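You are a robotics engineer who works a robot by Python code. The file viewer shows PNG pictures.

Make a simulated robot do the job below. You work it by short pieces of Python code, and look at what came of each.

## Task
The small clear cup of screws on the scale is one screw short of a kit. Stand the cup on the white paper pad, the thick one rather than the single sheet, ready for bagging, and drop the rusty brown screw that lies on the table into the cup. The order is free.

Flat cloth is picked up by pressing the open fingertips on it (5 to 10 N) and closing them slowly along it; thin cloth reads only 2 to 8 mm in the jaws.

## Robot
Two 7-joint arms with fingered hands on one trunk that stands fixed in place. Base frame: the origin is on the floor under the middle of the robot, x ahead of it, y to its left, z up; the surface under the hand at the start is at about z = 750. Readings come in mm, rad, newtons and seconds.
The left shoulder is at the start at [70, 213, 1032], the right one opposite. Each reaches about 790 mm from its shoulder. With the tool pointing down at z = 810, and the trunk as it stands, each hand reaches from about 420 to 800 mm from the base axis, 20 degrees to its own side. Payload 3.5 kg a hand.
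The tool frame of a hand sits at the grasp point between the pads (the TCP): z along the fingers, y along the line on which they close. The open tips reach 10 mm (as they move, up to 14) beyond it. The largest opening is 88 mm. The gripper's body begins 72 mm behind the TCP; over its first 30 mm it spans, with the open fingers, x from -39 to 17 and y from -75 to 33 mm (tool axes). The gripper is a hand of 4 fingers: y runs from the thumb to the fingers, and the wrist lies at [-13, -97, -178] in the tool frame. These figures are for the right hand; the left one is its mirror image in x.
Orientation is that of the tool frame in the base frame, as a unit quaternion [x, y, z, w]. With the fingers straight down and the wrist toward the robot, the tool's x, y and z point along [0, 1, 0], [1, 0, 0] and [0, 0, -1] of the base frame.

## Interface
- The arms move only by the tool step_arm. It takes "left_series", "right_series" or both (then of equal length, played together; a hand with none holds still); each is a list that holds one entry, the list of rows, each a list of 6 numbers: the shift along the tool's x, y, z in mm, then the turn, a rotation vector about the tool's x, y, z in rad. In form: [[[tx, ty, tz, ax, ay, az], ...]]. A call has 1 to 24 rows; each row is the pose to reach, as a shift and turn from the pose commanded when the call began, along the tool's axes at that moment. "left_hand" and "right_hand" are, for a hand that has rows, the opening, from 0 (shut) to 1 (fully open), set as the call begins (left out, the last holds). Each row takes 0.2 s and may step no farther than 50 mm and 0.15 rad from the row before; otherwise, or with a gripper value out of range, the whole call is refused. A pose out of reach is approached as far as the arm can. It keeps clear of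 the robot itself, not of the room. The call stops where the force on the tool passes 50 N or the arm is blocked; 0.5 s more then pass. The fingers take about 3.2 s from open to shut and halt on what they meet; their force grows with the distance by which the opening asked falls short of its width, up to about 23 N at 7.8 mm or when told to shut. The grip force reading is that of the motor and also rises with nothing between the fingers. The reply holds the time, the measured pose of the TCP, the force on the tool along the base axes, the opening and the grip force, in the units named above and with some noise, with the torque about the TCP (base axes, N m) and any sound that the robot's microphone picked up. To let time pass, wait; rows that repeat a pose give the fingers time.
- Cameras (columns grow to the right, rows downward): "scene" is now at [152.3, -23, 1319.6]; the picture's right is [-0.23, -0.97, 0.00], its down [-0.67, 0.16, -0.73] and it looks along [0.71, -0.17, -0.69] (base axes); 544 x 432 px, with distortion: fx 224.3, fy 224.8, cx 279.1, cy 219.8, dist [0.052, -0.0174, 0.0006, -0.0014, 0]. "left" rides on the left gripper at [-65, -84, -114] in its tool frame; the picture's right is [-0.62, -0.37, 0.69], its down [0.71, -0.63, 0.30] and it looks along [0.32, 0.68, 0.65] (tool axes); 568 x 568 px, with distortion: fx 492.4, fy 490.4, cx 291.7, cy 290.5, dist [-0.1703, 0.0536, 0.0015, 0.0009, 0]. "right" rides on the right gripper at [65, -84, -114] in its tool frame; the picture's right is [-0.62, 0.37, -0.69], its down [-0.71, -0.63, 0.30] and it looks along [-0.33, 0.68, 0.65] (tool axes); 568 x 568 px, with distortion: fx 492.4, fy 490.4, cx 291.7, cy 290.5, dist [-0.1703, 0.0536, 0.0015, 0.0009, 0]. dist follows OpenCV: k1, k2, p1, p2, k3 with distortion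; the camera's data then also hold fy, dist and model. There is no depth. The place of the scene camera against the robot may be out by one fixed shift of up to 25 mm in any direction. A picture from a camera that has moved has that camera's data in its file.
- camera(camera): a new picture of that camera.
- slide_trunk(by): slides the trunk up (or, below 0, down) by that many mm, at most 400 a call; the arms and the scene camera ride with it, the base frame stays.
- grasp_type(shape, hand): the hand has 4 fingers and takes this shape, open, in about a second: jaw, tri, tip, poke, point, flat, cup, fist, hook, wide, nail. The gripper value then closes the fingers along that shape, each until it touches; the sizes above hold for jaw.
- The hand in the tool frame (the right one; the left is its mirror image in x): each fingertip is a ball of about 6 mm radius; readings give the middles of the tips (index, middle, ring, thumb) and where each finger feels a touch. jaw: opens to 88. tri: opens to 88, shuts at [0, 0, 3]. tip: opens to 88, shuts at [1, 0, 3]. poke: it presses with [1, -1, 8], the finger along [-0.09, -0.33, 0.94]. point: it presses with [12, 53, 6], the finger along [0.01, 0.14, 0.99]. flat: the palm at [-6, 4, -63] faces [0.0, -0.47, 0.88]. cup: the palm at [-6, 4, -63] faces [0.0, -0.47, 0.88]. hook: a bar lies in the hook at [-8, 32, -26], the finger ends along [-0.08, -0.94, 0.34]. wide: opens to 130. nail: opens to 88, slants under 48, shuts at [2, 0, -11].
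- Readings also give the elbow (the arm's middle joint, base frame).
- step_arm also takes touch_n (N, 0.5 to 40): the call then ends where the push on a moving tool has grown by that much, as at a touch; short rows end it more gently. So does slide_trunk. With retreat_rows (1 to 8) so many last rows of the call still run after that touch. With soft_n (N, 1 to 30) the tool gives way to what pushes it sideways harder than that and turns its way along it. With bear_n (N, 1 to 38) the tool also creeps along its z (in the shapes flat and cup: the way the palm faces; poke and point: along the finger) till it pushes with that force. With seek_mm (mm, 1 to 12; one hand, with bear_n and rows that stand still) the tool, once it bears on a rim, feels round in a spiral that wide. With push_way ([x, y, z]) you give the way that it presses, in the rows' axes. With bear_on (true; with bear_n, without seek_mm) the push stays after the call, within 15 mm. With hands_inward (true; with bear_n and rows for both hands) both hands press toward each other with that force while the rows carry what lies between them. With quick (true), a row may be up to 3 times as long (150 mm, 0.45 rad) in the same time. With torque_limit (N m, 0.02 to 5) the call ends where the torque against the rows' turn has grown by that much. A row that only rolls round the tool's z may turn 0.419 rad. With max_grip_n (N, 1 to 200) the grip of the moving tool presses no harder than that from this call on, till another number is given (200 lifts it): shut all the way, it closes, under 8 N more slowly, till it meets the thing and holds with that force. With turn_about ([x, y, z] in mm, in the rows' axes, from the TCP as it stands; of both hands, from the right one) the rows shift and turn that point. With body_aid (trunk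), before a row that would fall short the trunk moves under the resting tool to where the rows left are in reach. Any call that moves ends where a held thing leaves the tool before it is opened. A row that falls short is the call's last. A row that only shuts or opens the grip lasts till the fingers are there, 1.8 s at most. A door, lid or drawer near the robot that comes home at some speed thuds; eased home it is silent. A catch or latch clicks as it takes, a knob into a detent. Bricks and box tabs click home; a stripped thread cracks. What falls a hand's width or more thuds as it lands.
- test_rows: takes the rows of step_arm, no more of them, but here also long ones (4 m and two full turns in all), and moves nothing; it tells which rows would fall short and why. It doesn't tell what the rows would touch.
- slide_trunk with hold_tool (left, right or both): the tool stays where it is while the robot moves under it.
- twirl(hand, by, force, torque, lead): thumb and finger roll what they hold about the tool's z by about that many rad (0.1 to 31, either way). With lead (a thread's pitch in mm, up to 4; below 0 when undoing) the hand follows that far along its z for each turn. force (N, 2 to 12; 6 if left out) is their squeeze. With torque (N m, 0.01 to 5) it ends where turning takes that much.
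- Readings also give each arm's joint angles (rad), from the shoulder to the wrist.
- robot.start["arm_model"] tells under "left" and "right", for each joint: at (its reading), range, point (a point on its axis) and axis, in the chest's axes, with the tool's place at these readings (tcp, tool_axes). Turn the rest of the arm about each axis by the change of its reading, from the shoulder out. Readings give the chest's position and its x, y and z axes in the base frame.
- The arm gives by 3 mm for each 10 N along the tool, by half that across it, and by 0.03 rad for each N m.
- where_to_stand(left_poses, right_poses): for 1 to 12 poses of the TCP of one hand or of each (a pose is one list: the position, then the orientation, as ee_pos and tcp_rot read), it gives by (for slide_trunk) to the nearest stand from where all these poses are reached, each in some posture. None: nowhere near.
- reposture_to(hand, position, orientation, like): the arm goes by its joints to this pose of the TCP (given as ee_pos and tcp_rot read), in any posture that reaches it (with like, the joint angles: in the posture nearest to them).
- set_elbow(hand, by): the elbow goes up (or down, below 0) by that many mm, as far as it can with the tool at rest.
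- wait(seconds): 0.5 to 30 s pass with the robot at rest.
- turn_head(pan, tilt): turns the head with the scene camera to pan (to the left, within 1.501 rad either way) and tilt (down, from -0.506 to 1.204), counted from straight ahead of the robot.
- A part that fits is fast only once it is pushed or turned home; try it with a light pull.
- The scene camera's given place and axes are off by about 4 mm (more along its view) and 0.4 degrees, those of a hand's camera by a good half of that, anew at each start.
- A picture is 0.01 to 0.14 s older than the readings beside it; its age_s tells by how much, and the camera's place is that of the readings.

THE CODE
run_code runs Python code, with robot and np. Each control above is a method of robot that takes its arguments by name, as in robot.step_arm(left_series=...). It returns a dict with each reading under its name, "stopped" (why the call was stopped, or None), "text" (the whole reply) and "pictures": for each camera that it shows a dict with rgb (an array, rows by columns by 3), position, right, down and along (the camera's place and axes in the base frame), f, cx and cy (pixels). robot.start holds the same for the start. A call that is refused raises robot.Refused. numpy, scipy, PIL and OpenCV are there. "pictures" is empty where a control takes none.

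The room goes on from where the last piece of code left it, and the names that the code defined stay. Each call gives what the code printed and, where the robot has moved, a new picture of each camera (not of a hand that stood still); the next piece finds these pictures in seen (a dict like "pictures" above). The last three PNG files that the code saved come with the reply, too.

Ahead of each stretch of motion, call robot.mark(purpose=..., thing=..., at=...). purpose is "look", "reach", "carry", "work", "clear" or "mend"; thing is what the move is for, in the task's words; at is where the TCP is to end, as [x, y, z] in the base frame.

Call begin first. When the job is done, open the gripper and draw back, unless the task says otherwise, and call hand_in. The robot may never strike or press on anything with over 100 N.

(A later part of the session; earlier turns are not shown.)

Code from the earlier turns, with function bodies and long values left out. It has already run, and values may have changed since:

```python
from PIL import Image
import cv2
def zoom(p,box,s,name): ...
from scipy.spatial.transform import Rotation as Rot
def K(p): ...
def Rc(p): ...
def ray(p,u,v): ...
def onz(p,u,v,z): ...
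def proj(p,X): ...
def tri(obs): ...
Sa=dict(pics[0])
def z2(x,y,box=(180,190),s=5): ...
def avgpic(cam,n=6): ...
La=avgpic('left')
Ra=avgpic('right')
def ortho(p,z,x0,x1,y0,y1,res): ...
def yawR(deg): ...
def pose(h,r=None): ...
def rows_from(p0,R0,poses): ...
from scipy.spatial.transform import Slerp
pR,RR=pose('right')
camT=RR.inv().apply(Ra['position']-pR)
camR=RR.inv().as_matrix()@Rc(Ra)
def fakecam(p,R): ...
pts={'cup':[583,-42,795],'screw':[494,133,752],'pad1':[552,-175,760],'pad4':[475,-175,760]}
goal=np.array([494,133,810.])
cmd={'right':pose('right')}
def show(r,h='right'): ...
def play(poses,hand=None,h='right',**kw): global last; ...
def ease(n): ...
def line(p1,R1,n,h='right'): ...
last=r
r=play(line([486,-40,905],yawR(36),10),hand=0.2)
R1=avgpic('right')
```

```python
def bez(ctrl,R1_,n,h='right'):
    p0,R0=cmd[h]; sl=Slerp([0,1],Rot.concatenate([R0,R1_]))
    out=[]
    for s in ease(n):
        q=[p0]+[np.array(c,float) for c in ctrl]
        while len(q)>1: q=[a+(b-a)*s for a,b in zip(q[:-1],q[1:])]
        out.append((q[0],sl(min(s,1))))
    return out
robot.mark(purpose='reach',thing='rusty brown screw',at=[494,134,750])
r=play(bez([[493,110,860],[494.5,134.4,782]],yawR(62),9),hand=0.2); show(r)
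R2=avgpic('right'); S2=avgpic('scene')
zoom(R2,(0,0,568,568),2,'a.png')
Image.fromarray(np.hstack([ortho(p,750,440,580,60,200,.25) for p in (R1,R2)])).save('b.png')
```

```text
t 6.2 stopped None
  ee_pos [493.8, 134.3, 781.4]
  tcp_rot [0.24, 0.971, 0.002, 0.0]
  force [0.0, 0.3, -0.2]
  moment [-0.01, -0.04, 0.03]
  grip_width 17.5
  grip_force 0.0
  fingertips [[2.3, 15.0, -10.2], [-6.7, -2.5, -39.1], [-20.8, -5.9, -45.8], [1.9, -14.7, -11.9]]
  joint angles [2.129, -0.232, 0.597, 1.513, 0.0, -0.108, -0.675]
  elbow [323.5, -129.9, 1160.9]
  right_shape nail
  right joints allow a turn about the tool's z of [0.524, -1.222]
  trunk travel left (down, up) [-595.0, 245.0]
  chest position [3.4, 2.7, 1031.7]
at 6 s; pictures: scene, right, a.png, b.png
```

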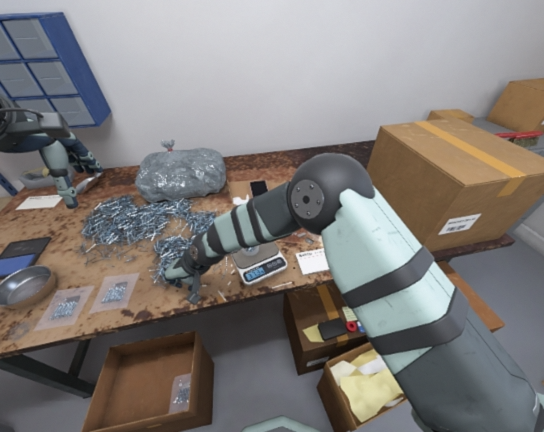

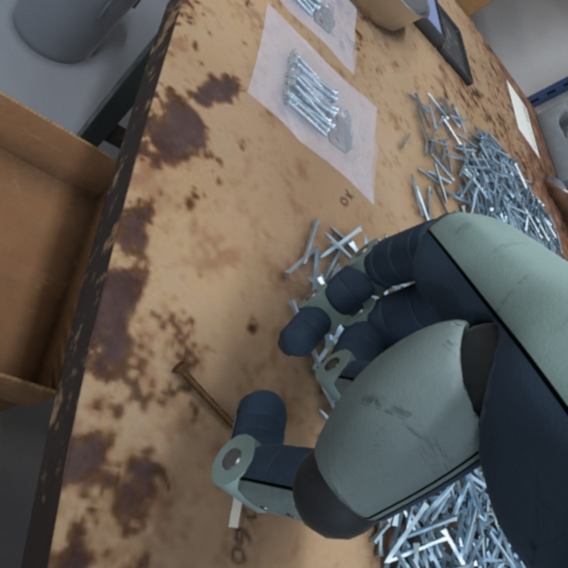

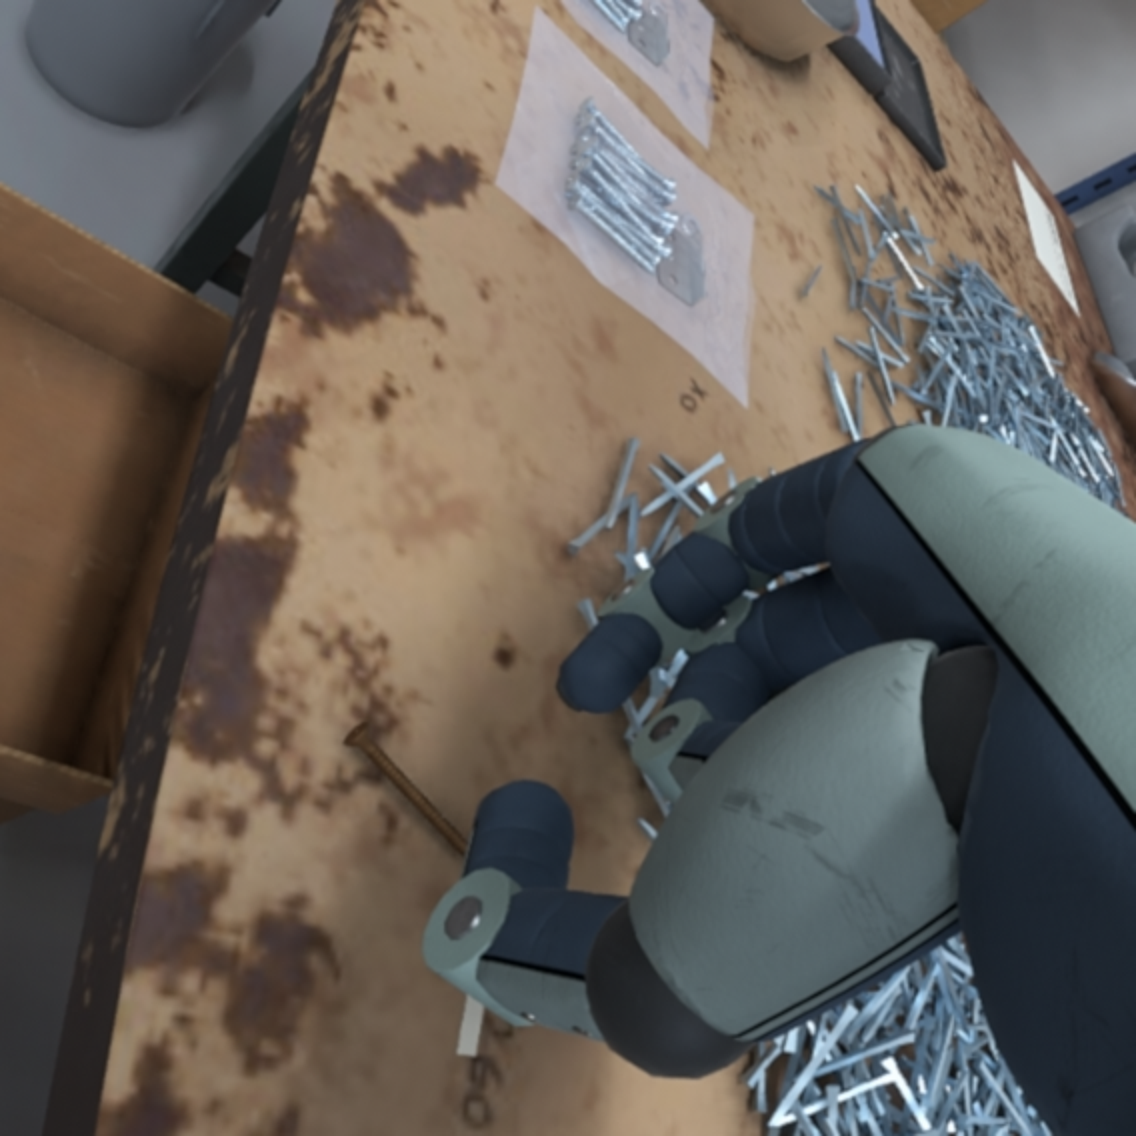

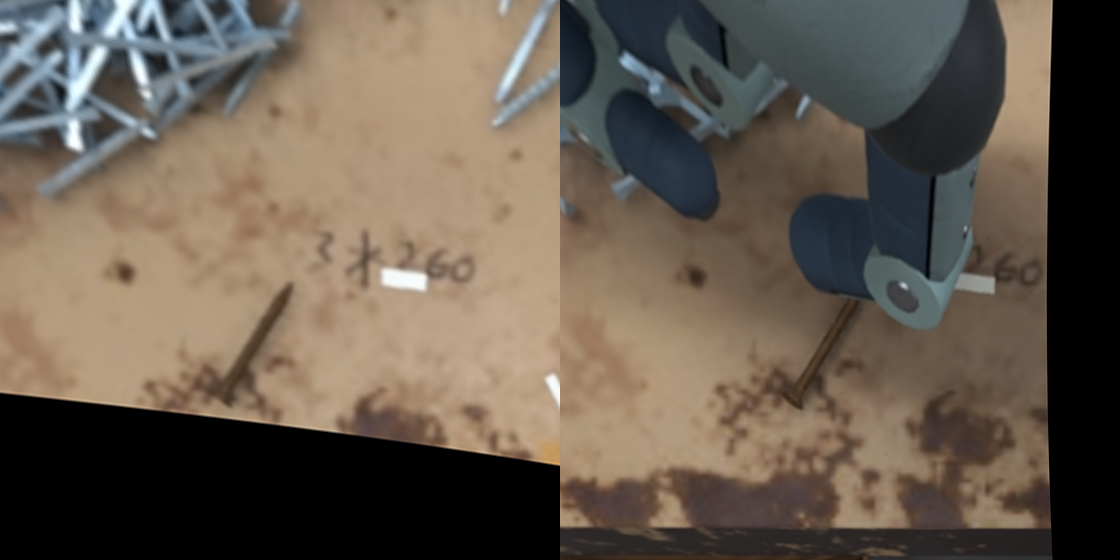

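```python
def o2p(p,i,j,z=750,x1=580,y1=200,res=.25): return proj(p,[x1-j*res,y1-i*res,z])[0]
for n,a,b in [('spot',(125,271),(136,275)),('head',(222,401),(233,402)),('paper',(426,290),(434,293)),('0',(464,270),(472,272))]:
    print(n,tri([(R1,*o2p(R1,*a)),(R2,*o2p(R2,*b))]))
print('X0',tri([(La,502,443),(R1,109.5,7),(R2,346.5,198.5)]),tri([(R1,109.5,7),(R2,346.5,198.5)]))
def draw(p,pts,box,s,name,circ=[],lines=[]):
    im=Image.fromarray(np.asarray(p['rgb']).astype(np.uint8)).crop(box); im=np.array(im.resize((im.width*s,im.height*s),Image.BICUBIC))
    f=lambda X:((proj(p,X)+.5-np.array(box[:2]))*s-.5).round().astype(np.int32)
    for X in pts: cv2.circle(im,tuple(map(int,f(X)[0])),3,(255,0,0),-1)
    for X,rad in circ:
        d=(np.array(X)-p['position'])@p['along']; cv2.circle(im,tuple(map(int,f(X)[0])),int(rad*p['f']/d*s),(0,255,0),1)
    for L in lines: cv2.polylines(im,[f(L)],False,(255,0,0),1)
    Image.fromarray(im).save(name)
p_,R_=pose('right'); tips=[p_+R_.apply(t) for t in last['right_fingertips']]
print(tips)
draw(R2,tips,(150,280,370,500),5,'a.png',circ=[(t,6) for t in tips])
```

```text
spot (array([510.069, 165.478, 752.797]), [np.float64(1.0383369176285415), np.float64(1.0383369176285884)])
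head (array([477.093, 140.23 , 755.492]), [np.float64(0.6982884497984857), np.float64(0.6982884497984301)])
paper (array([505.638,  91.794, 752.514]), [np.float64(0.7054340142278328), np.float64(0.7054340142277017)])
0 (array([510.619,  82.409, 752.621]), [np.float64(0.615836377455736), np.float64(0.6158363774557719)])
X0 (array([573.264, 266.642, 750.276]), [np.float64(1.8653555729979374), np.float64(2.027401883757311), np.float64(1.3845199029752735)]) (array([572.729, 267.47 , 749.958]), [np.float64(1.460671061868142), np.float64(1.460671061868421)])
[array([498.743, 148.605, 791.66 ]), array([498.526, 128.815, 820.484]), array([509.412, 119.211, 827.157]), array([485.259, 122.132, 793.245])]
at 6 s; pictures: a.png
```

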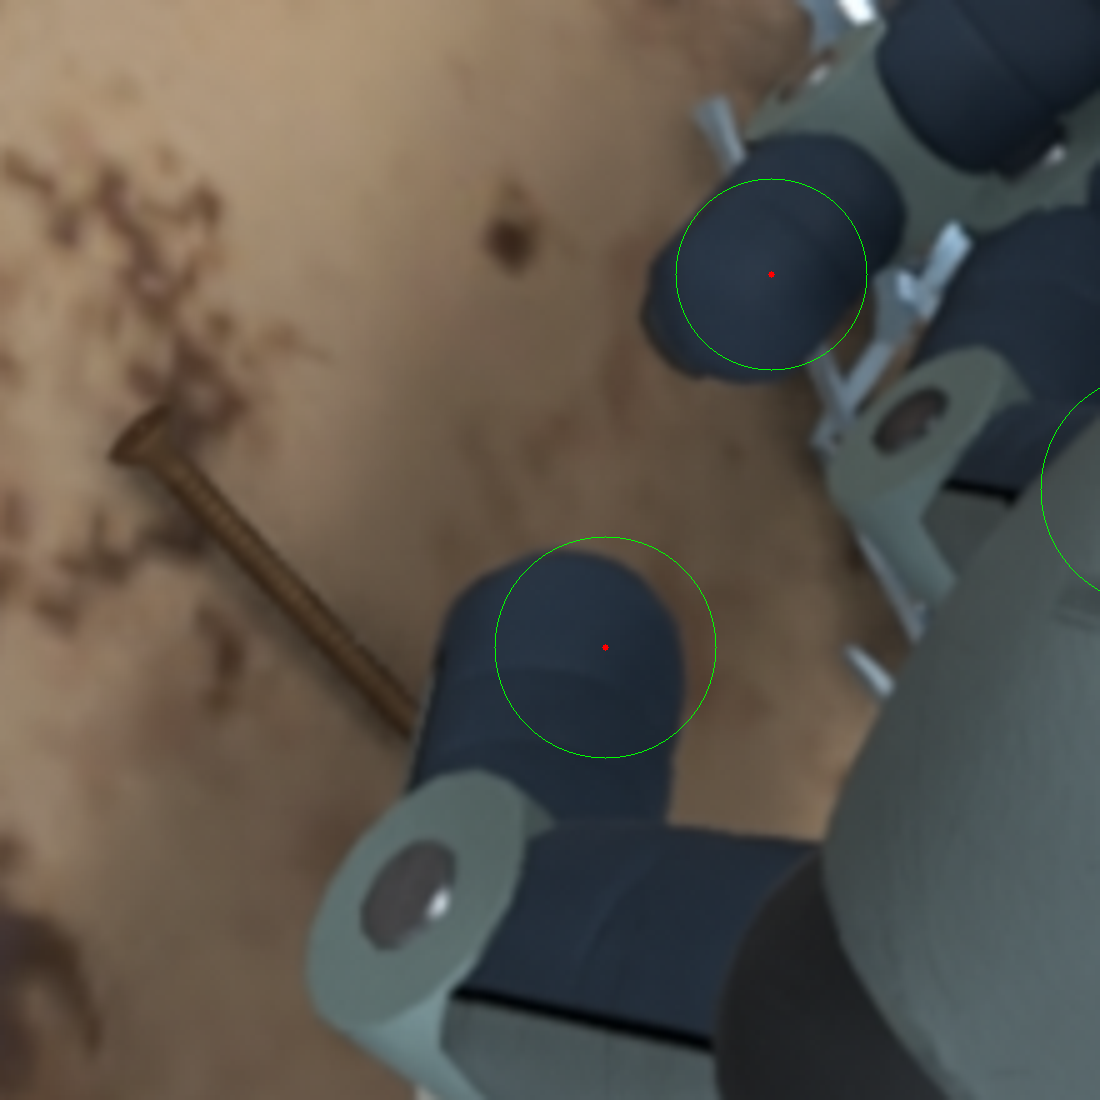

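```python
robot.mark(purpose='reach',thing='rusty brown screw',at=[494,132,750])
r=play(line([494.3,132.2,756],yawR(61),4)); show(r)
R3=avgpic('right')
p_,R_=pose('right'); tips=[p_+R_.apply(t) for t in last['right_fingertips']]
print(tips)
draw(R3,tips,(150,260,370,480),5,'a.png',circ=[(t,6) for t in tips])
Image.fromarray(np.hstack([ortho(p,752,440,580,60,200,.25) for p in (R2,R3)])).save('b.png')
```

```text
t 7.3 stopped None
  ee_pos [495.1, 131.5, 755.1]
  tcp_rot [0.25, 0.968, 0.0, 0.001]
  force [0.5, -0.7, -0.8]
  moment [0.06, 0.02, -0.01]
  grip_width 17.5
  grip_force 0.1
  fingertips [[2.3, 15.0, -10.2], [-6.7, -2.5, -39.1], [-20.8, -5.9, -45.8], [1.9, -14.7, -11.9]]
  joint angles [2.046, -0.218, 0.62, 1.494, 0.052, -0.063, -0.719]
  elbow [336.8, -134.0, 1139.0]
  right_shape nail
  right joints allow a turn about the tool's z of [0.524, -1.222]
  trunk travel left (down, up) [-595.0, 245.0]
  chest position [3.6, 2.4, 1031.7]
[array([500.331, 145.743, 765.303]), array([499.676, 126.088, 794.212]), array([510.353, 116.289, 800.937]), array([486.296, 119.564, 766.989])]
at 7 s; pictures: scene, right, a.png, b.png
```

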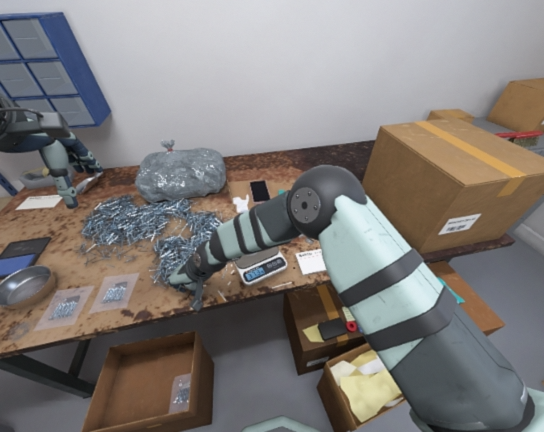

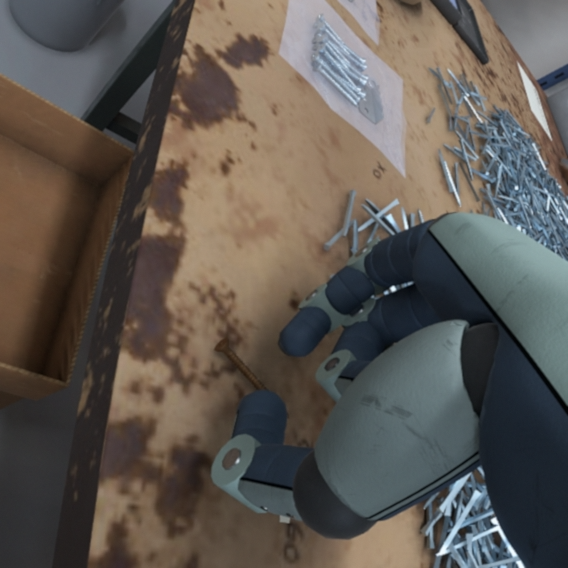

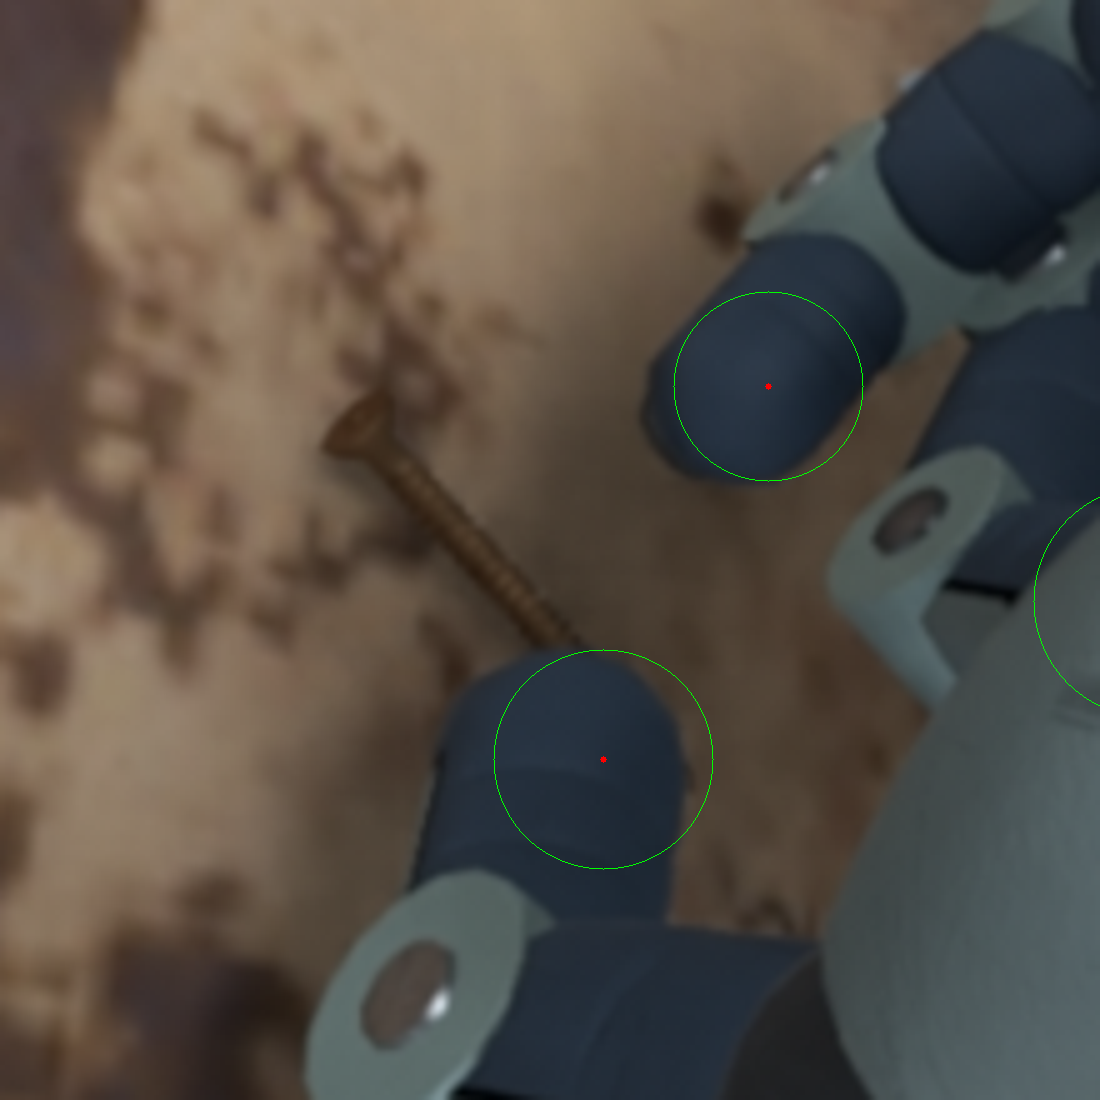

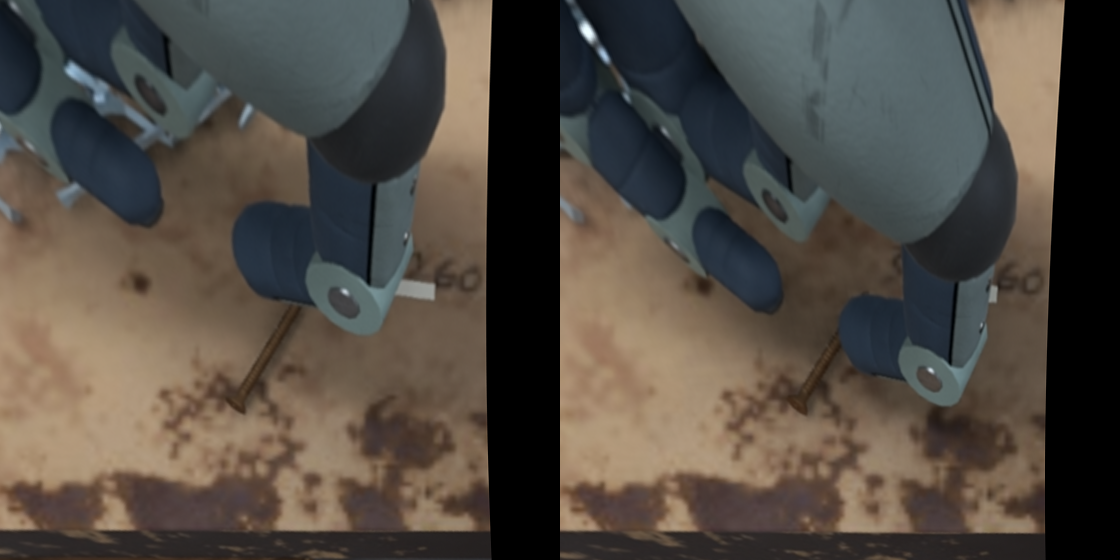

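```python
robot.mark(purpose='reach',thing='rusty brown screw',at=[494,132,747])
r=play([cmd['right']]*4,bear_n=3); show(r); print(r['text'][-400:])
if r['right_force'][2]>1.5:
    r=play([cmd['right']]*6,hand=0,max_grip_n=5,bear_n=3); show(r); print(r['text'])
R4=avgpic('right',3)
zoom(R4,(150,260,370,480),5,'a.png')
```

```text
t 8.5 stopped None
  ee_pos [493.6, 132.1, 750.8]
  tcp_rot [0.25, 0.968, 0.0, 0.001]
  force [-0.7, -0.1, -0.2]
  moment [0.03, 0.04, 0.02]
  grip_width 17.5
  grip_force 0.0
  fingertips [[2.3, 15.0, -10.2], [-6.7, -2.5, -39.1], [-20.8, -5.9, -45.8], [1.9, -14.7, -11.9]]
  joint angles [2.032, -0.222, 0.614, 1.487, 0.051, -0.056, -0.724]
  elbow [338.8, -133.4, 1137.9]
  right_mean force [-0.04, 0.08, -0.28]
  right_shape nail
  right joints allow a turn about the tool's z of [0.524, -1.222]
  trunk travel left (down, up) [-595.0, 245.0]
  chest position [3.4, 2.6, 1031.7]
 -5.9, -45.8], [1.9, -14.7, -11.9]]
right_joint angles: [2.032, -0.222, 0.614, 1.487, 0.051, -0.056, -0.724]
right_elbow: [338.8, -133.4, 1137.9]
right joints allow a turn about the tool's z of: [0.524, -1.222]
trunk travel left (down, up): [-595.0, 245.0]
chest position: [3.4, 2.6, 1031.7]
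chest axes: [[1.0, 0.0, -0.0032], [0.0, 1.0, -0.0012], [0.0032, 0.0012, 1.0]]
head pan, tilt: [-0.23, 0.757]
at 9 s; pictures: scene, right, a.png
```

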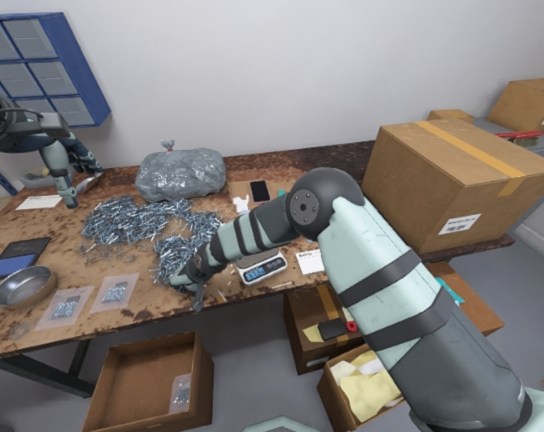

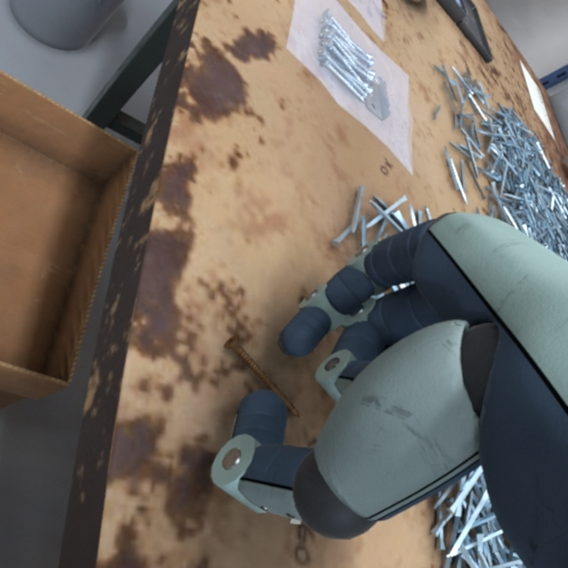

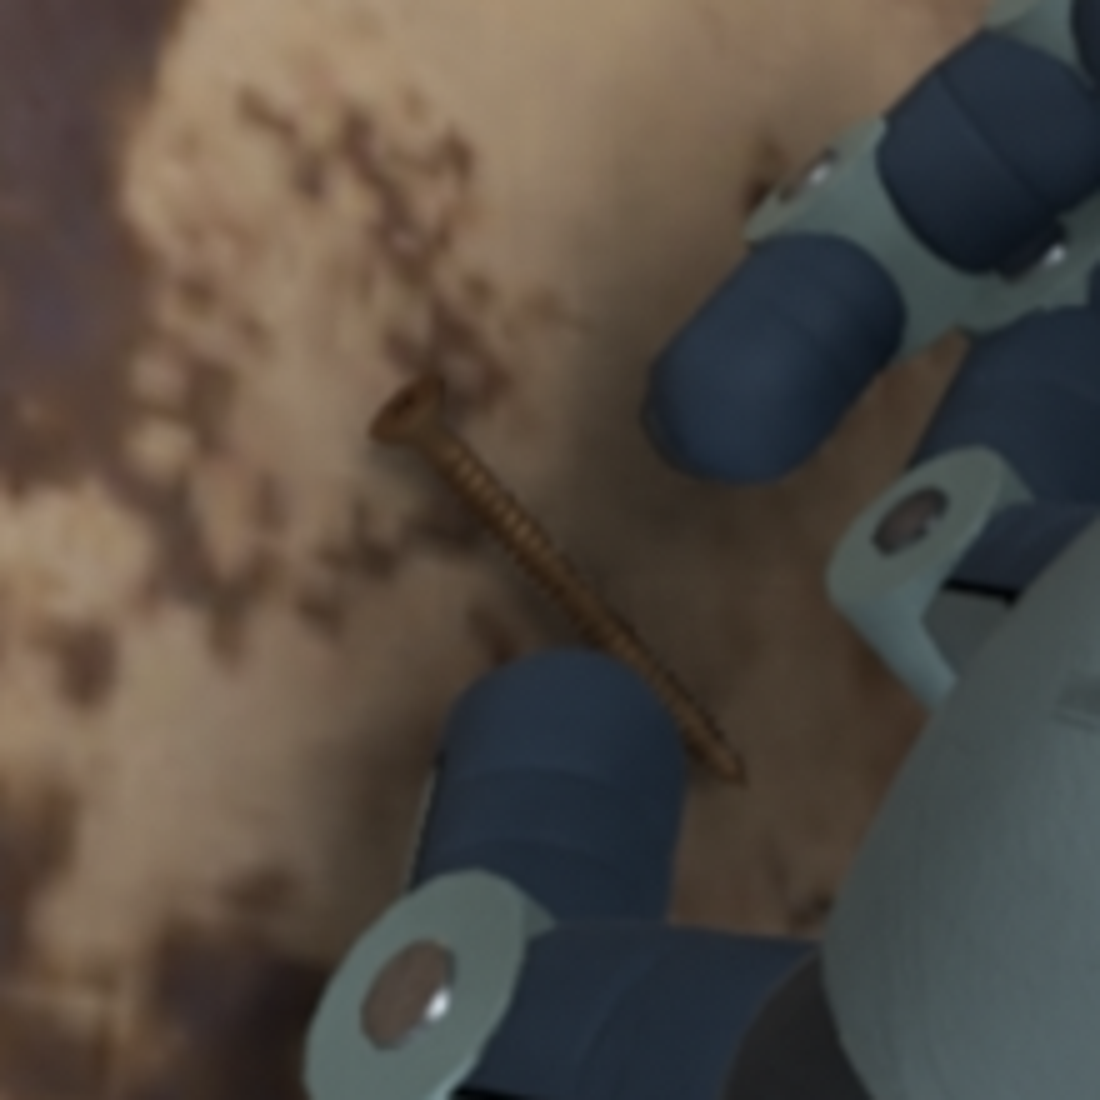

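```python
r=play([cmd['right']]*7,bear_n=3); show(r)
if r['right_force'][2]>1.3:
    r=play([cmd['right']]*6,hand=0,max_grip_n=5,bear_n=3); show(r)
R4=avgpic('right',3)
zoom(R4,(150,260,370,480),5,'a.png')
```

```text
t 10.2 stopped None
  ee_pos [493.8, 133.0, 745.3]
  tcp_rot [0.25, 0.968, 0.002, 0.0]
  force [1.1, 0.7, 2.7]
  moment [0.07, 0.01, 0.0]
  grip_width 18.5
  grip_force 0.1
  fingertips [[2.3, 15.2, -10.8], [-6.7, -2.5, -39.1], [-20.8, -5.9, -45.8], [1.9, -14.7, -11.9]]
  joint angles [2.018, -0.225, 0.607, 1.482, 0.045, -0.045, -0.73]
  elbow [336.1, -130.7, 1132.6]
  right_mean force [0.34, -0.04, 0.9]
  right_shape nail
  right_touch [[5.5, 11.0, -4.4], None, None, None]
  right joints allow a turn about the tool's z of [0.524, -1.222]
  trunk travel left (down, up) [-595.0, 245.0]
  chest position [3.2, 2.6, 1031.8]
t 12.9 stopped None
  ee_pos [494.8, 133.3, 744.0]
  tcp_rot [0.25, 0.968, 0.001, 0.0]
  force [1.1, 0.0, 2.7]
  moment [0.01, 0.0, 0.0]
  grip_width 0.3
  grip_force 5.0
  fingertips [[3.9, 3.9, -10.6], [-6.8, -2.5, -47.3], [-20.6, -6.0, -52.9], [1.9, -7.2, -12.1]]
  joint angles [2.016, -0.225, 0.607, 1.478, 0.045, -0.049, -0.73]
  elbow [337.8, -132.9, 1130.2]
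  right_mean force [0.39, 0.1, 3.11]
  right_shape nail
  right_touch [[3.0, 2.4, -6.2], None, None, [1.3, -2.7, -7.9]]
  right joints allow a turn about the tool's z of [0.524, -1.222]
  trunk travel left (down, up) [-595.0, 245.0]
  chest position [3.1, 2.5, 1031.8]
at 13 s; pictures: scene, right, a.png
```

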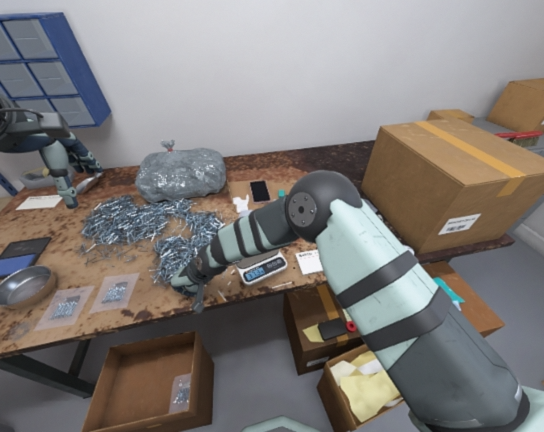

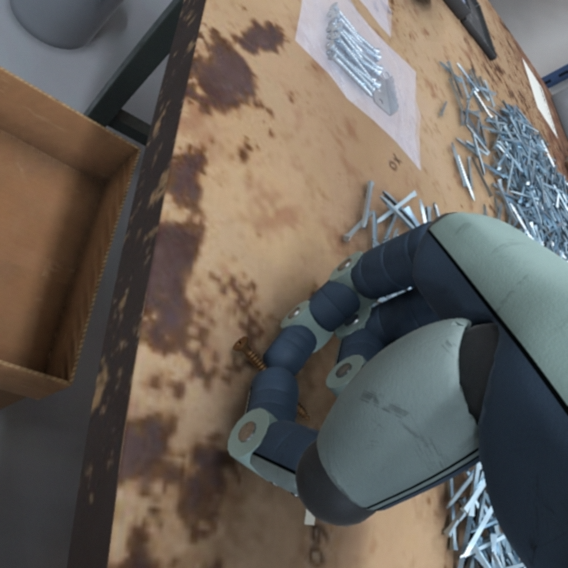

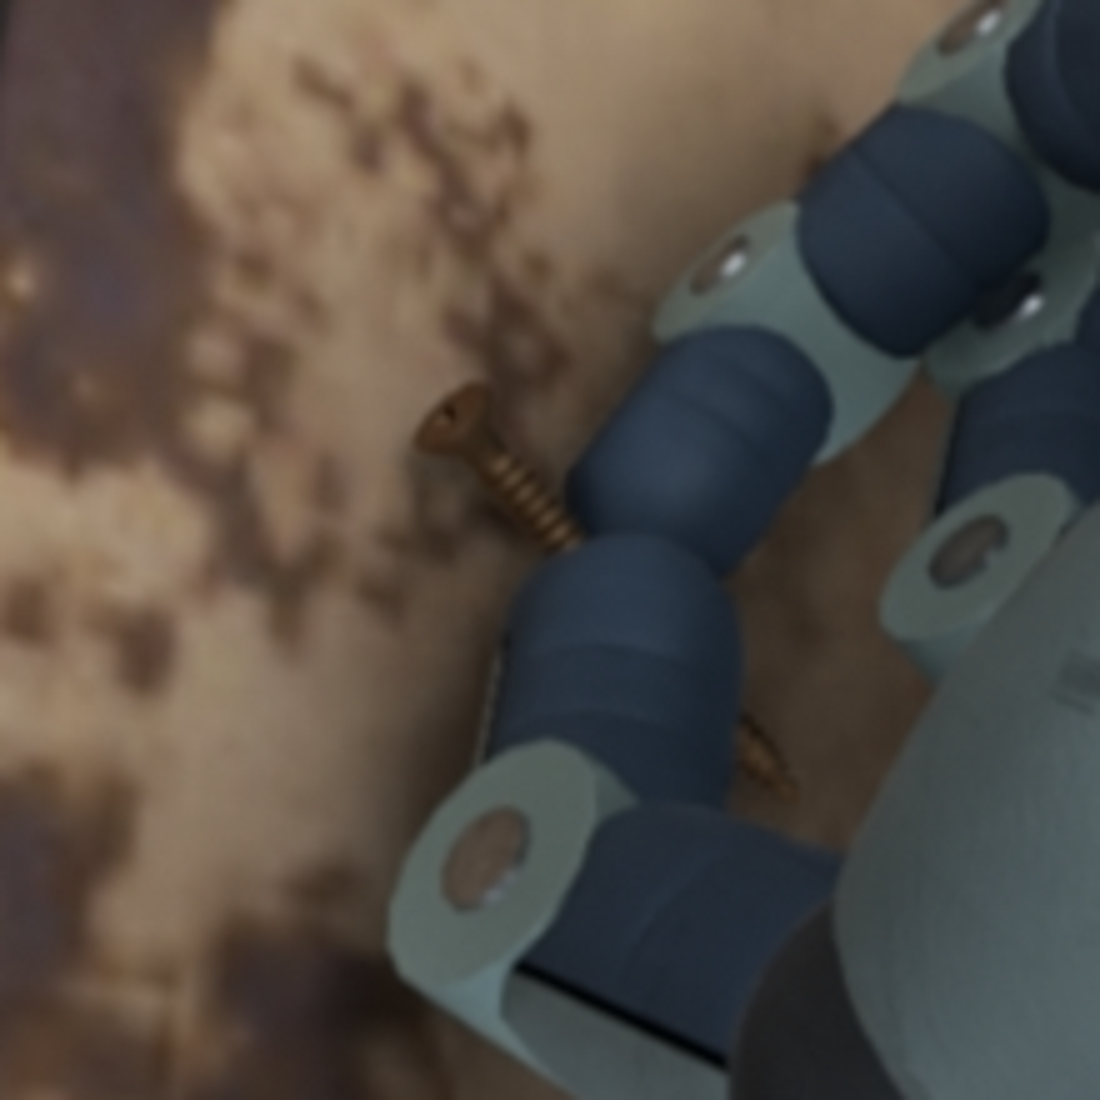

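```python
from scipy.optimize import least_squares
# scene shift: table features from ortho images (res .4, x1=730,y1=300) R1 vs Sa, and (res 1, 1000,500) Ra/La vs Sa
def g(i,j,x1,y1,res): return np.array([x1-j*res,y1-i*res,750.])
m=[((327,545),(307,503)),((503,550),(486,509)),((671,573),(657,528)),((702,485),(689,437)),((698,428),(686,380)),((78,393),(57,350)),((595,610),(582,570))]
X=[g(*a,730,300,.4) for a,b in m];U=[proj(Sa,g(*b,730,300,.4))[0] for a,b in m]
m=[((842,536),(842,518)),((866,488),(867,471)),((692,362),(690,342)),((819,241),(818,218)),((138,394),(124,378)),((133,500),(118,484)),((226,401),(213,385))]
X+=[g(*a,1000,500,1) for a,b in m];U+=[proj(Sa,g(*b,1000,500,1))[0] for a,b in m]
def adj(p,v):
    c=dict(p);c['position']=p['position']+v[:3];M=Rot.from_rotvec(v[3:]).as_matrix()@Rc(p);c['right'],c['down'],c['along']=M.T;return c
f=lambda v:np.r_[((proj(adj(Sa,v),np.array(X))-np.array(U))/.6).ravel(),v[:3]/20,v[3:]/.007]
sv=least_squares(f,np.zeros(6));print(sv.x,np.std(sv.fun));Sc=adj(Sa,sv.x)
zz=lambda x,y,b,s:(b[0]+(x+.5)/s-.5,b[1]+(y+.5)/s-.5)
rimR=[zz(*q,(190,320),8) for q in [(570,135),(480,155),(410,215),(365,300),(347,400),(350,500),(660,157),(830,330),(870,430),(884,540),(865,670),(810,775)]]
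botR=[zz(*q,(190,320),8) for q in [(290,252),(225,315),(187,400),(173,500),(185,600),(225,700),(290,785)]]
rimS=[zz(*q,(220,220),12) for q in [(360,205),(290,228),(247,300),(440,235),(470,300)]]
botS=[zz(*q,(220,220),12) for q in [(365,436),(305,420),(425,412)]]
def res(v,z0):
    x,y,h,r0,r1=v;o=[]
    for p,pts,z,rr,w in [(R1,rimR,z0+h,r1,1),(R1,botR,z0,r0,1),(Sc,rimS,z0+h,r1,.2),(Sc,botS,z0,r0,.2)]:
        o+=[w*(np.hypot(*(onz(p,*q,z)[:2]-[x,y]))-rr) for q in pts]
    return o
for z0 in [765,770,775,780,785]:
    s=least_squares(res,[585,-42,30,23,28],args=(z0,));print(z0,s.x,s.cost)
Image.fromarray(np.hstack([ortho(p,775,470,720,-160,60,.5) for p in (R1,Sc,Ra)])).save('a.png')
for n,(x,y) in [('pad1',(577,317)),('pad2',(767,281)),('pad3',(818,378)),('pad4',(612,421))]: print(n,onz(Sc,*z2(x,y),758))
print(tri([(Sc,*z2(767,281)),(Ra,91.5,364.5)]),tri([(Sc,*z2(818,378)),(Ra,27,441)]))
```

```text
[-10.      1.283 -11.224  -0.005  -0.     -0.007] 0.6247740357616625
765 [594.256 -42.155  23.904  26.483  28.107] 0.280277711075637
770 [590.029 -42.012  23.402  25.982  27.559] 0.279163648085544
775 [585.803 -41.869  22.9    25.481  27.01 ] 0.32803726341143424
780 [581.578 -41.726  22.397  24.98   26.461] 0.42735749057815997
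785 [577.353 -41.583  21.894  24.48   25.913] 0.5775962709633062
pad1 [ 550.984 -174.919  758.   ]
pad2 [ 550.729 -300.732  758.   ]
pad3 [ 475.477 -299.741  758.   ]
pad4 [ 475.377 -173.01   758.   ]
(array([ 551.293, -300.883,  757.473]), [np.float64(0.20229041155436672), np.float64(0.20229041155426108)]) (array([ 476.109, -300.381,  756.86 ]), [np.float64(0.08664761293968673), np.float64(0.08664761293964321)])
at 13 s; pictures: a.png
```

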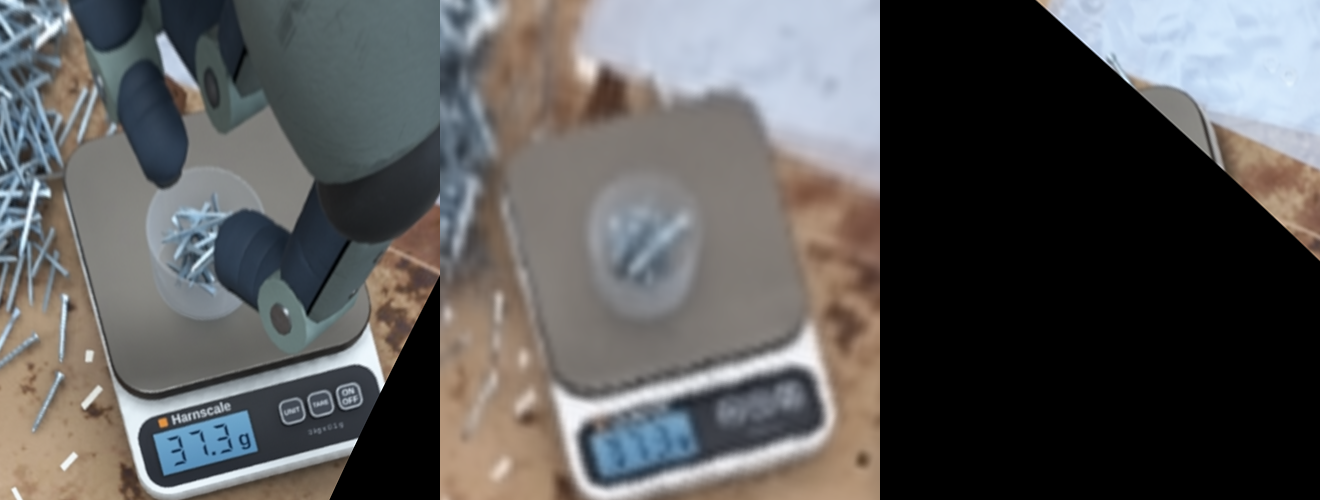

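```python
robot.mark(purpose='carry',thing='rusty brown screw',at=[586,-44,800])
p0,R0=cmd['right']
up=[(p0+[0,0,d],R0) for d in (6,14,22,31)]
save=cmd['right']; cmd['right']=up[-1]
arc=bez([p0+[0,0,100],[560,10,850],[586,-43.5,822]],yawR(30),13); cmd['right']=save
print(np.array([a[0] for a in arc]))
r=play(up+arc); show(r)
R5=avgpic('right'); S5=avgpic('scene')
def ring(c,rad,z): 
    a=np.linspace(0,2*np.pi,80); return np.c_[c[0]+rad*np.cos(a),c[1]+rad*np.sin(a),np.full(80,z)]
draw(R5,[],(60,260,340,540),4,'a.png',lines=[ring((585.8,-41.9),25.5,775),ring((585.8,-41.9),27,797.9)])
zoom(R5,(60,260,340,540),4,'b.png')
```

```text
[[495.219 132.507 784.292]
 [496.98  129.171 795.319]
 [500.709 122.099 806.726]
 [506.735 110.648 817.317]
 [515.009  94.884 826.156]
 [525.119  75.564 832.627]
 [536.361  53.991 836.451]
 [547.879  31.773 837.669]
 [558.81   10.543 836.598]
 [568.43   -8.304 833.777]
 [576.258 -23.811 829.894]
 [582.095 -35.535 825.711]
 [586.    -43.5   822.   ]]
t 16.8 stopped None
  ee_pos [585.6, -45.4, 821.5]
  tcp_rot [0.5, 0.866, -0.002, 0.0]
  force [-0.6, 0.4, 0.1]
  moment [0.02, -0.02, -0.01]
  grip_width 0.1
  grip_force 5.2
  fingertips [[3.6, 4.5, -10.7], [-6.6, -1.9, -47.2], [-21.4, -4.0, -53.0], [1.9, -7.2, -12.1]]
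  joint angles [2.234, 0.094, 0.485, 1.613, 0.187, -0.066, -0.492]
  elbow [316.7, -229.1, 1192.8]
  right_shape nail
  right_touch [[0.7, -0.3, -7.2], None, None, [1.2, -2.1, -7.3]]
  right joints allow a turn about the tool's z of [1.222, -1.571]
  trunk travel left (down, up) [-595.0, 245.0]
  chest position [3.7, -0.0, 1031.8]
at 17 s; pictures: scene, right, a.png, b.png
```

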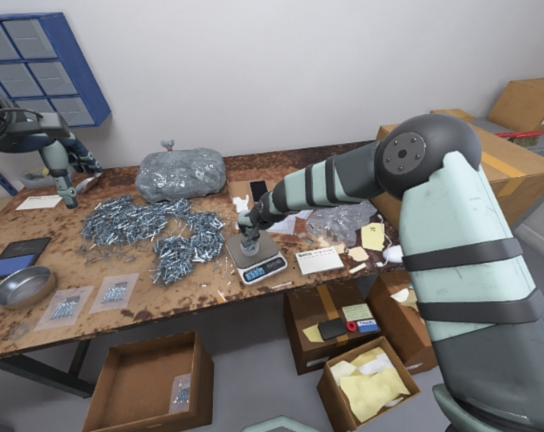

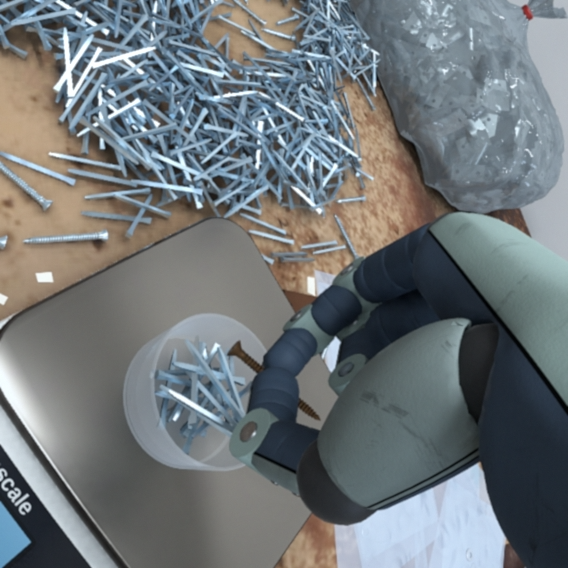

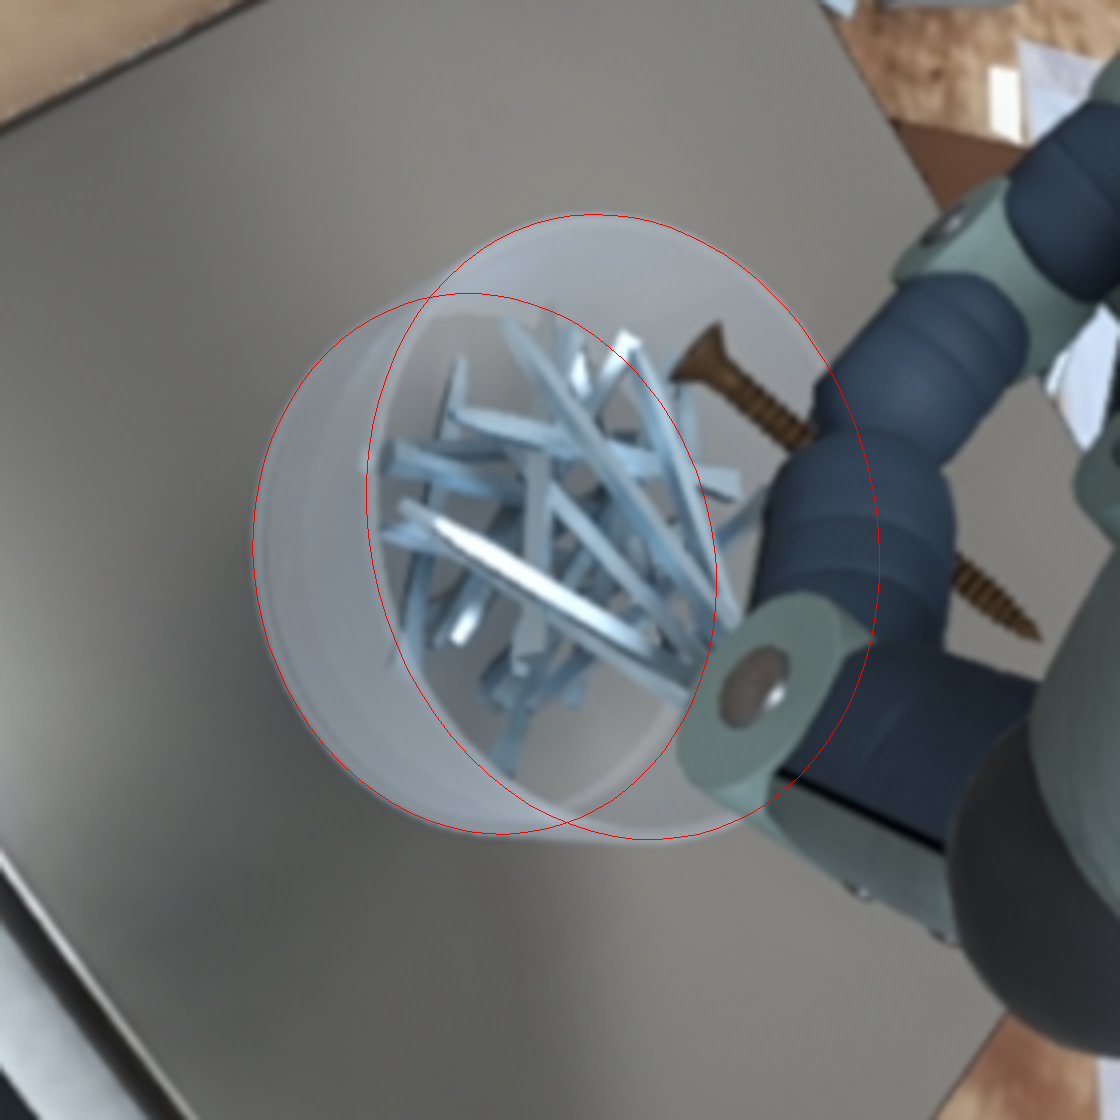

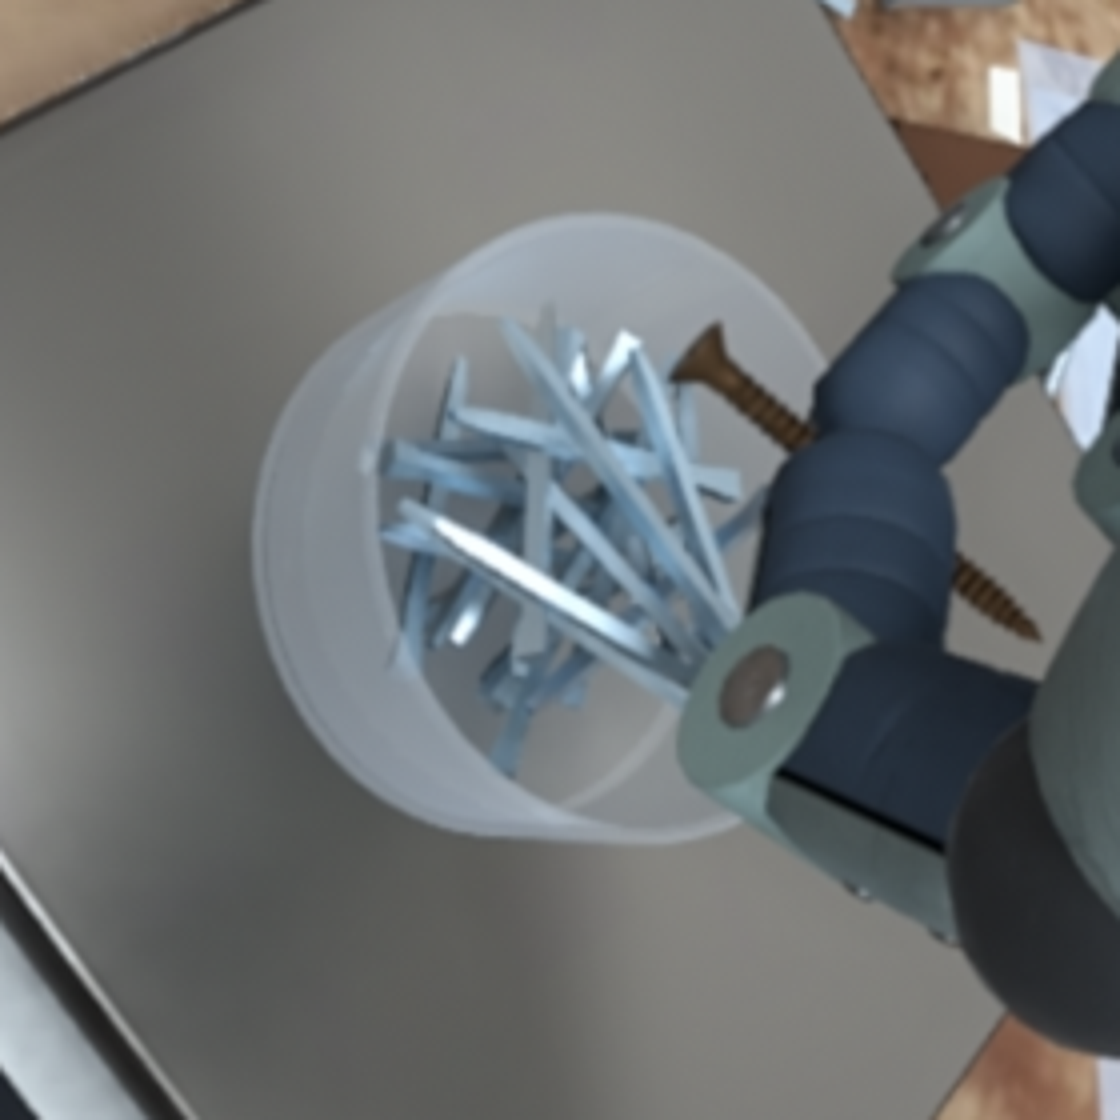

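```python
for a,b in [((487,247),(505,320)),((605,290),(627,340)),((725,465),(738,485)),((408,467),(437,523)),((435,345),(455,415)),((403,610),(460,637))]:
    print(tri([(R1,*zz(*a,(190,320),8)),(R5,*zz(*b,(60,260),4))]))
p_,R_=pose('right')
for q in [(695,350),(1042,640)]:
    for dz in (6,7.5,9,11):
        X=onz(R5,*zz(*q,(60,260),4),p_[2]+dz); print(q,dz,X,R_.inv().apply(X-p_))
rim5=[zz(*q,(60,260),4) for q in [(595,211),(500,236),(430,293),(378,390),(365,490),(380,600),(425,700),(495,780),(570,825),(650,843),(730,822),(700,240),(780,303),(820,355)]]
bot5=[zz(*q,(60,260),4) for q in [(320,362),(272,440),(252,540),(268,645),(315,735),(390,803),(460,832)]]
def res(v):
    x,y,h,r0,r1,z0=v;o=[]
    for p,pts,z,rr,w in [(R1,rimR,z0+h,r1,1),(R1,botR,z0,r0,1),(R5,rim5,z0+h,r1,1),(R5,bot5,z0,r0,1),(Sc,rimS,z0+h,r1,.2),(Sc,botS,z0,r0,.2)]:
        o+=[w*(np.hypot(*(onz(p,*q,z)[:2]-[x,y]))-rr) for q in pts]
    return o
s=least_squares(res,[585,-42,23,25,27,775]);print(s.x,s.cost)
```

```text
(array([579.807, -21.944, 796.621]), [np.float64(0.054245447674883276), np.float64(0.05424544767488001)])
(array([597.768, -26.99 , 788.758]), [np.float64(0.026611776998456047), np.float64(0.026611776998459673)])
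(array([598.726, -42.936, 795.253]), [np.float64(0.07804190663575984), np.float64(0.07804190663591783)])
(array([567.71 , -35.866, 795.156]), [np.float64(0.08549964204068347), np.float64(0.08549964204068865)])
(array([570.835, -28.058, 798.184]), [np.float64(0.056773178025708686), np.float64(0.056773178025696786)])
(array([572.873, -46.205, 783.944]), [np.float64(0.0017652685051166793), np.float64(0.0017652685050691017)])
(695, 350) 6 [572.022 -29.825 827.5  ] [20.265 -3.993 -6.027]
(695, 350) 7.5 [570.739 -29.815 829.   ] [20.912 -5.104 -7.524]
(695, 350) 9 [569.456 -29.805 830.5  ] [21.559 -6.215 -9.022]
(695, 350) 11 [567.745 -29.791 832.5  ] [ 22.423  -7.697 -11.018]
(1042, 640) 6 [594.978 -61.042 827.5  ] [-18.247   0.28   -5.965]
(1042, 640) 7.5 [593.371 -60.591 829.   ] [-17.057  -0.891  -7.463]
(1042, 640) 9 [591.764 -60.141 830.5  ] [-15.866  -2.063  -8.961]
(1042, 640) 11 [589.622 -59.541 832.5  ] [-14.279  -3.625 -10.959]
[585.475 -41.873  22.843  25.435  26.99  775.385] 0.4867475031202439
at 17 s; pictures: none, as the robot has not moved
```

```python
robot.mark(purpose='carry',thing='rusty brown screw',at=[589,-42,795])
r=play(line([589,-41.8,795],yawR(30),5),touch_n=2.0); show(r)
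R6=avgpic('right',3)
draw(R6,[],(110,240,390,520),4,'a.png',lines=[ring((585.5,-41.9),27,798.2)])
p_,R_=pose('right')
if p_[2]<799 and np.hypot(p_[0]-589,p_[1]+42.5)<3:
    robot.mark(purpose='clear',thing='rusty brown screw',at=[589,-42,795])
    r=play([cmd['right']]*3,hand=0.17); show(r)
    R7=avgpic('right',3); S7=avgpic('scene')
    zoom(R7,(110,240,390,520),4,'b.png'); zoom(S7,(220,220,295,295),10,'c.png')
```

```text
t 18.3 stopped None
  ee_pos [587.8, -43.6, 795.2]
  tcp_rot [0.5, 0.866, -0.001, 0.002]
  force [0.0, -1.2, 0.2]
  moment [-0.01, 0.0, 0.01]
  grip_width 0.1
  grip_force 4.7
  fingertips [[3.4, 3.0, -11.3], [-6.6, -1.9, -47.2], [-21.4, -4.0, -53.0], [1.9, -7.2, -12.1]]
  joint angles [2.166, 0.077, 0.471, 1.58, 0.169, -0.028, -0.503]
  elbow [327.7, -224.3, 1176.8]
  right_shape nail
  right_touch [[0.8, 0.2, -6.3], None, None, [0.8, -2.5, -6.8]]
  right joints allow a turn about the tool's z of [1.396, -1.571]
  trunk travel left (down, up) [-595.0, 245.0]
  chest position [3.8, 0.1, 1031.8]
t 20.0 stopped None
  ee_pos [587.6, -43.6, 795.4]
  tcp_rot [0.5, 0.866, -0.001, 0.001]
  force [-0.4, -0.3, -0.4]
  moment [0.0, 0.02, 0.01]
  grip_width 15.6
  grip_force 0.1
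  fingertips [[2.8, 13.8, -10.1], [-6.9, -2.3, -39.8], [-20.7, -5.8, -46.6], [2.0, -14.0, -11.8]]
  joint angles [2.166, 0.077, 0.471, 1.58, 0.169, -0.028, -0.503]
  elbow [329.8, -226.5, 1175.9]
  right_mean force [0.11, 0.23, 0.22]
  right_shape nail
  right joints allow a turn about the tool's z of [1.396, -1.571]
  trunk travel left (down, up) [-595.0, 245.0]
  chest position [3.7, 0.1, 1031.8]
at 21 s; pictures: scene, right, a.png, b.png, c.png
```

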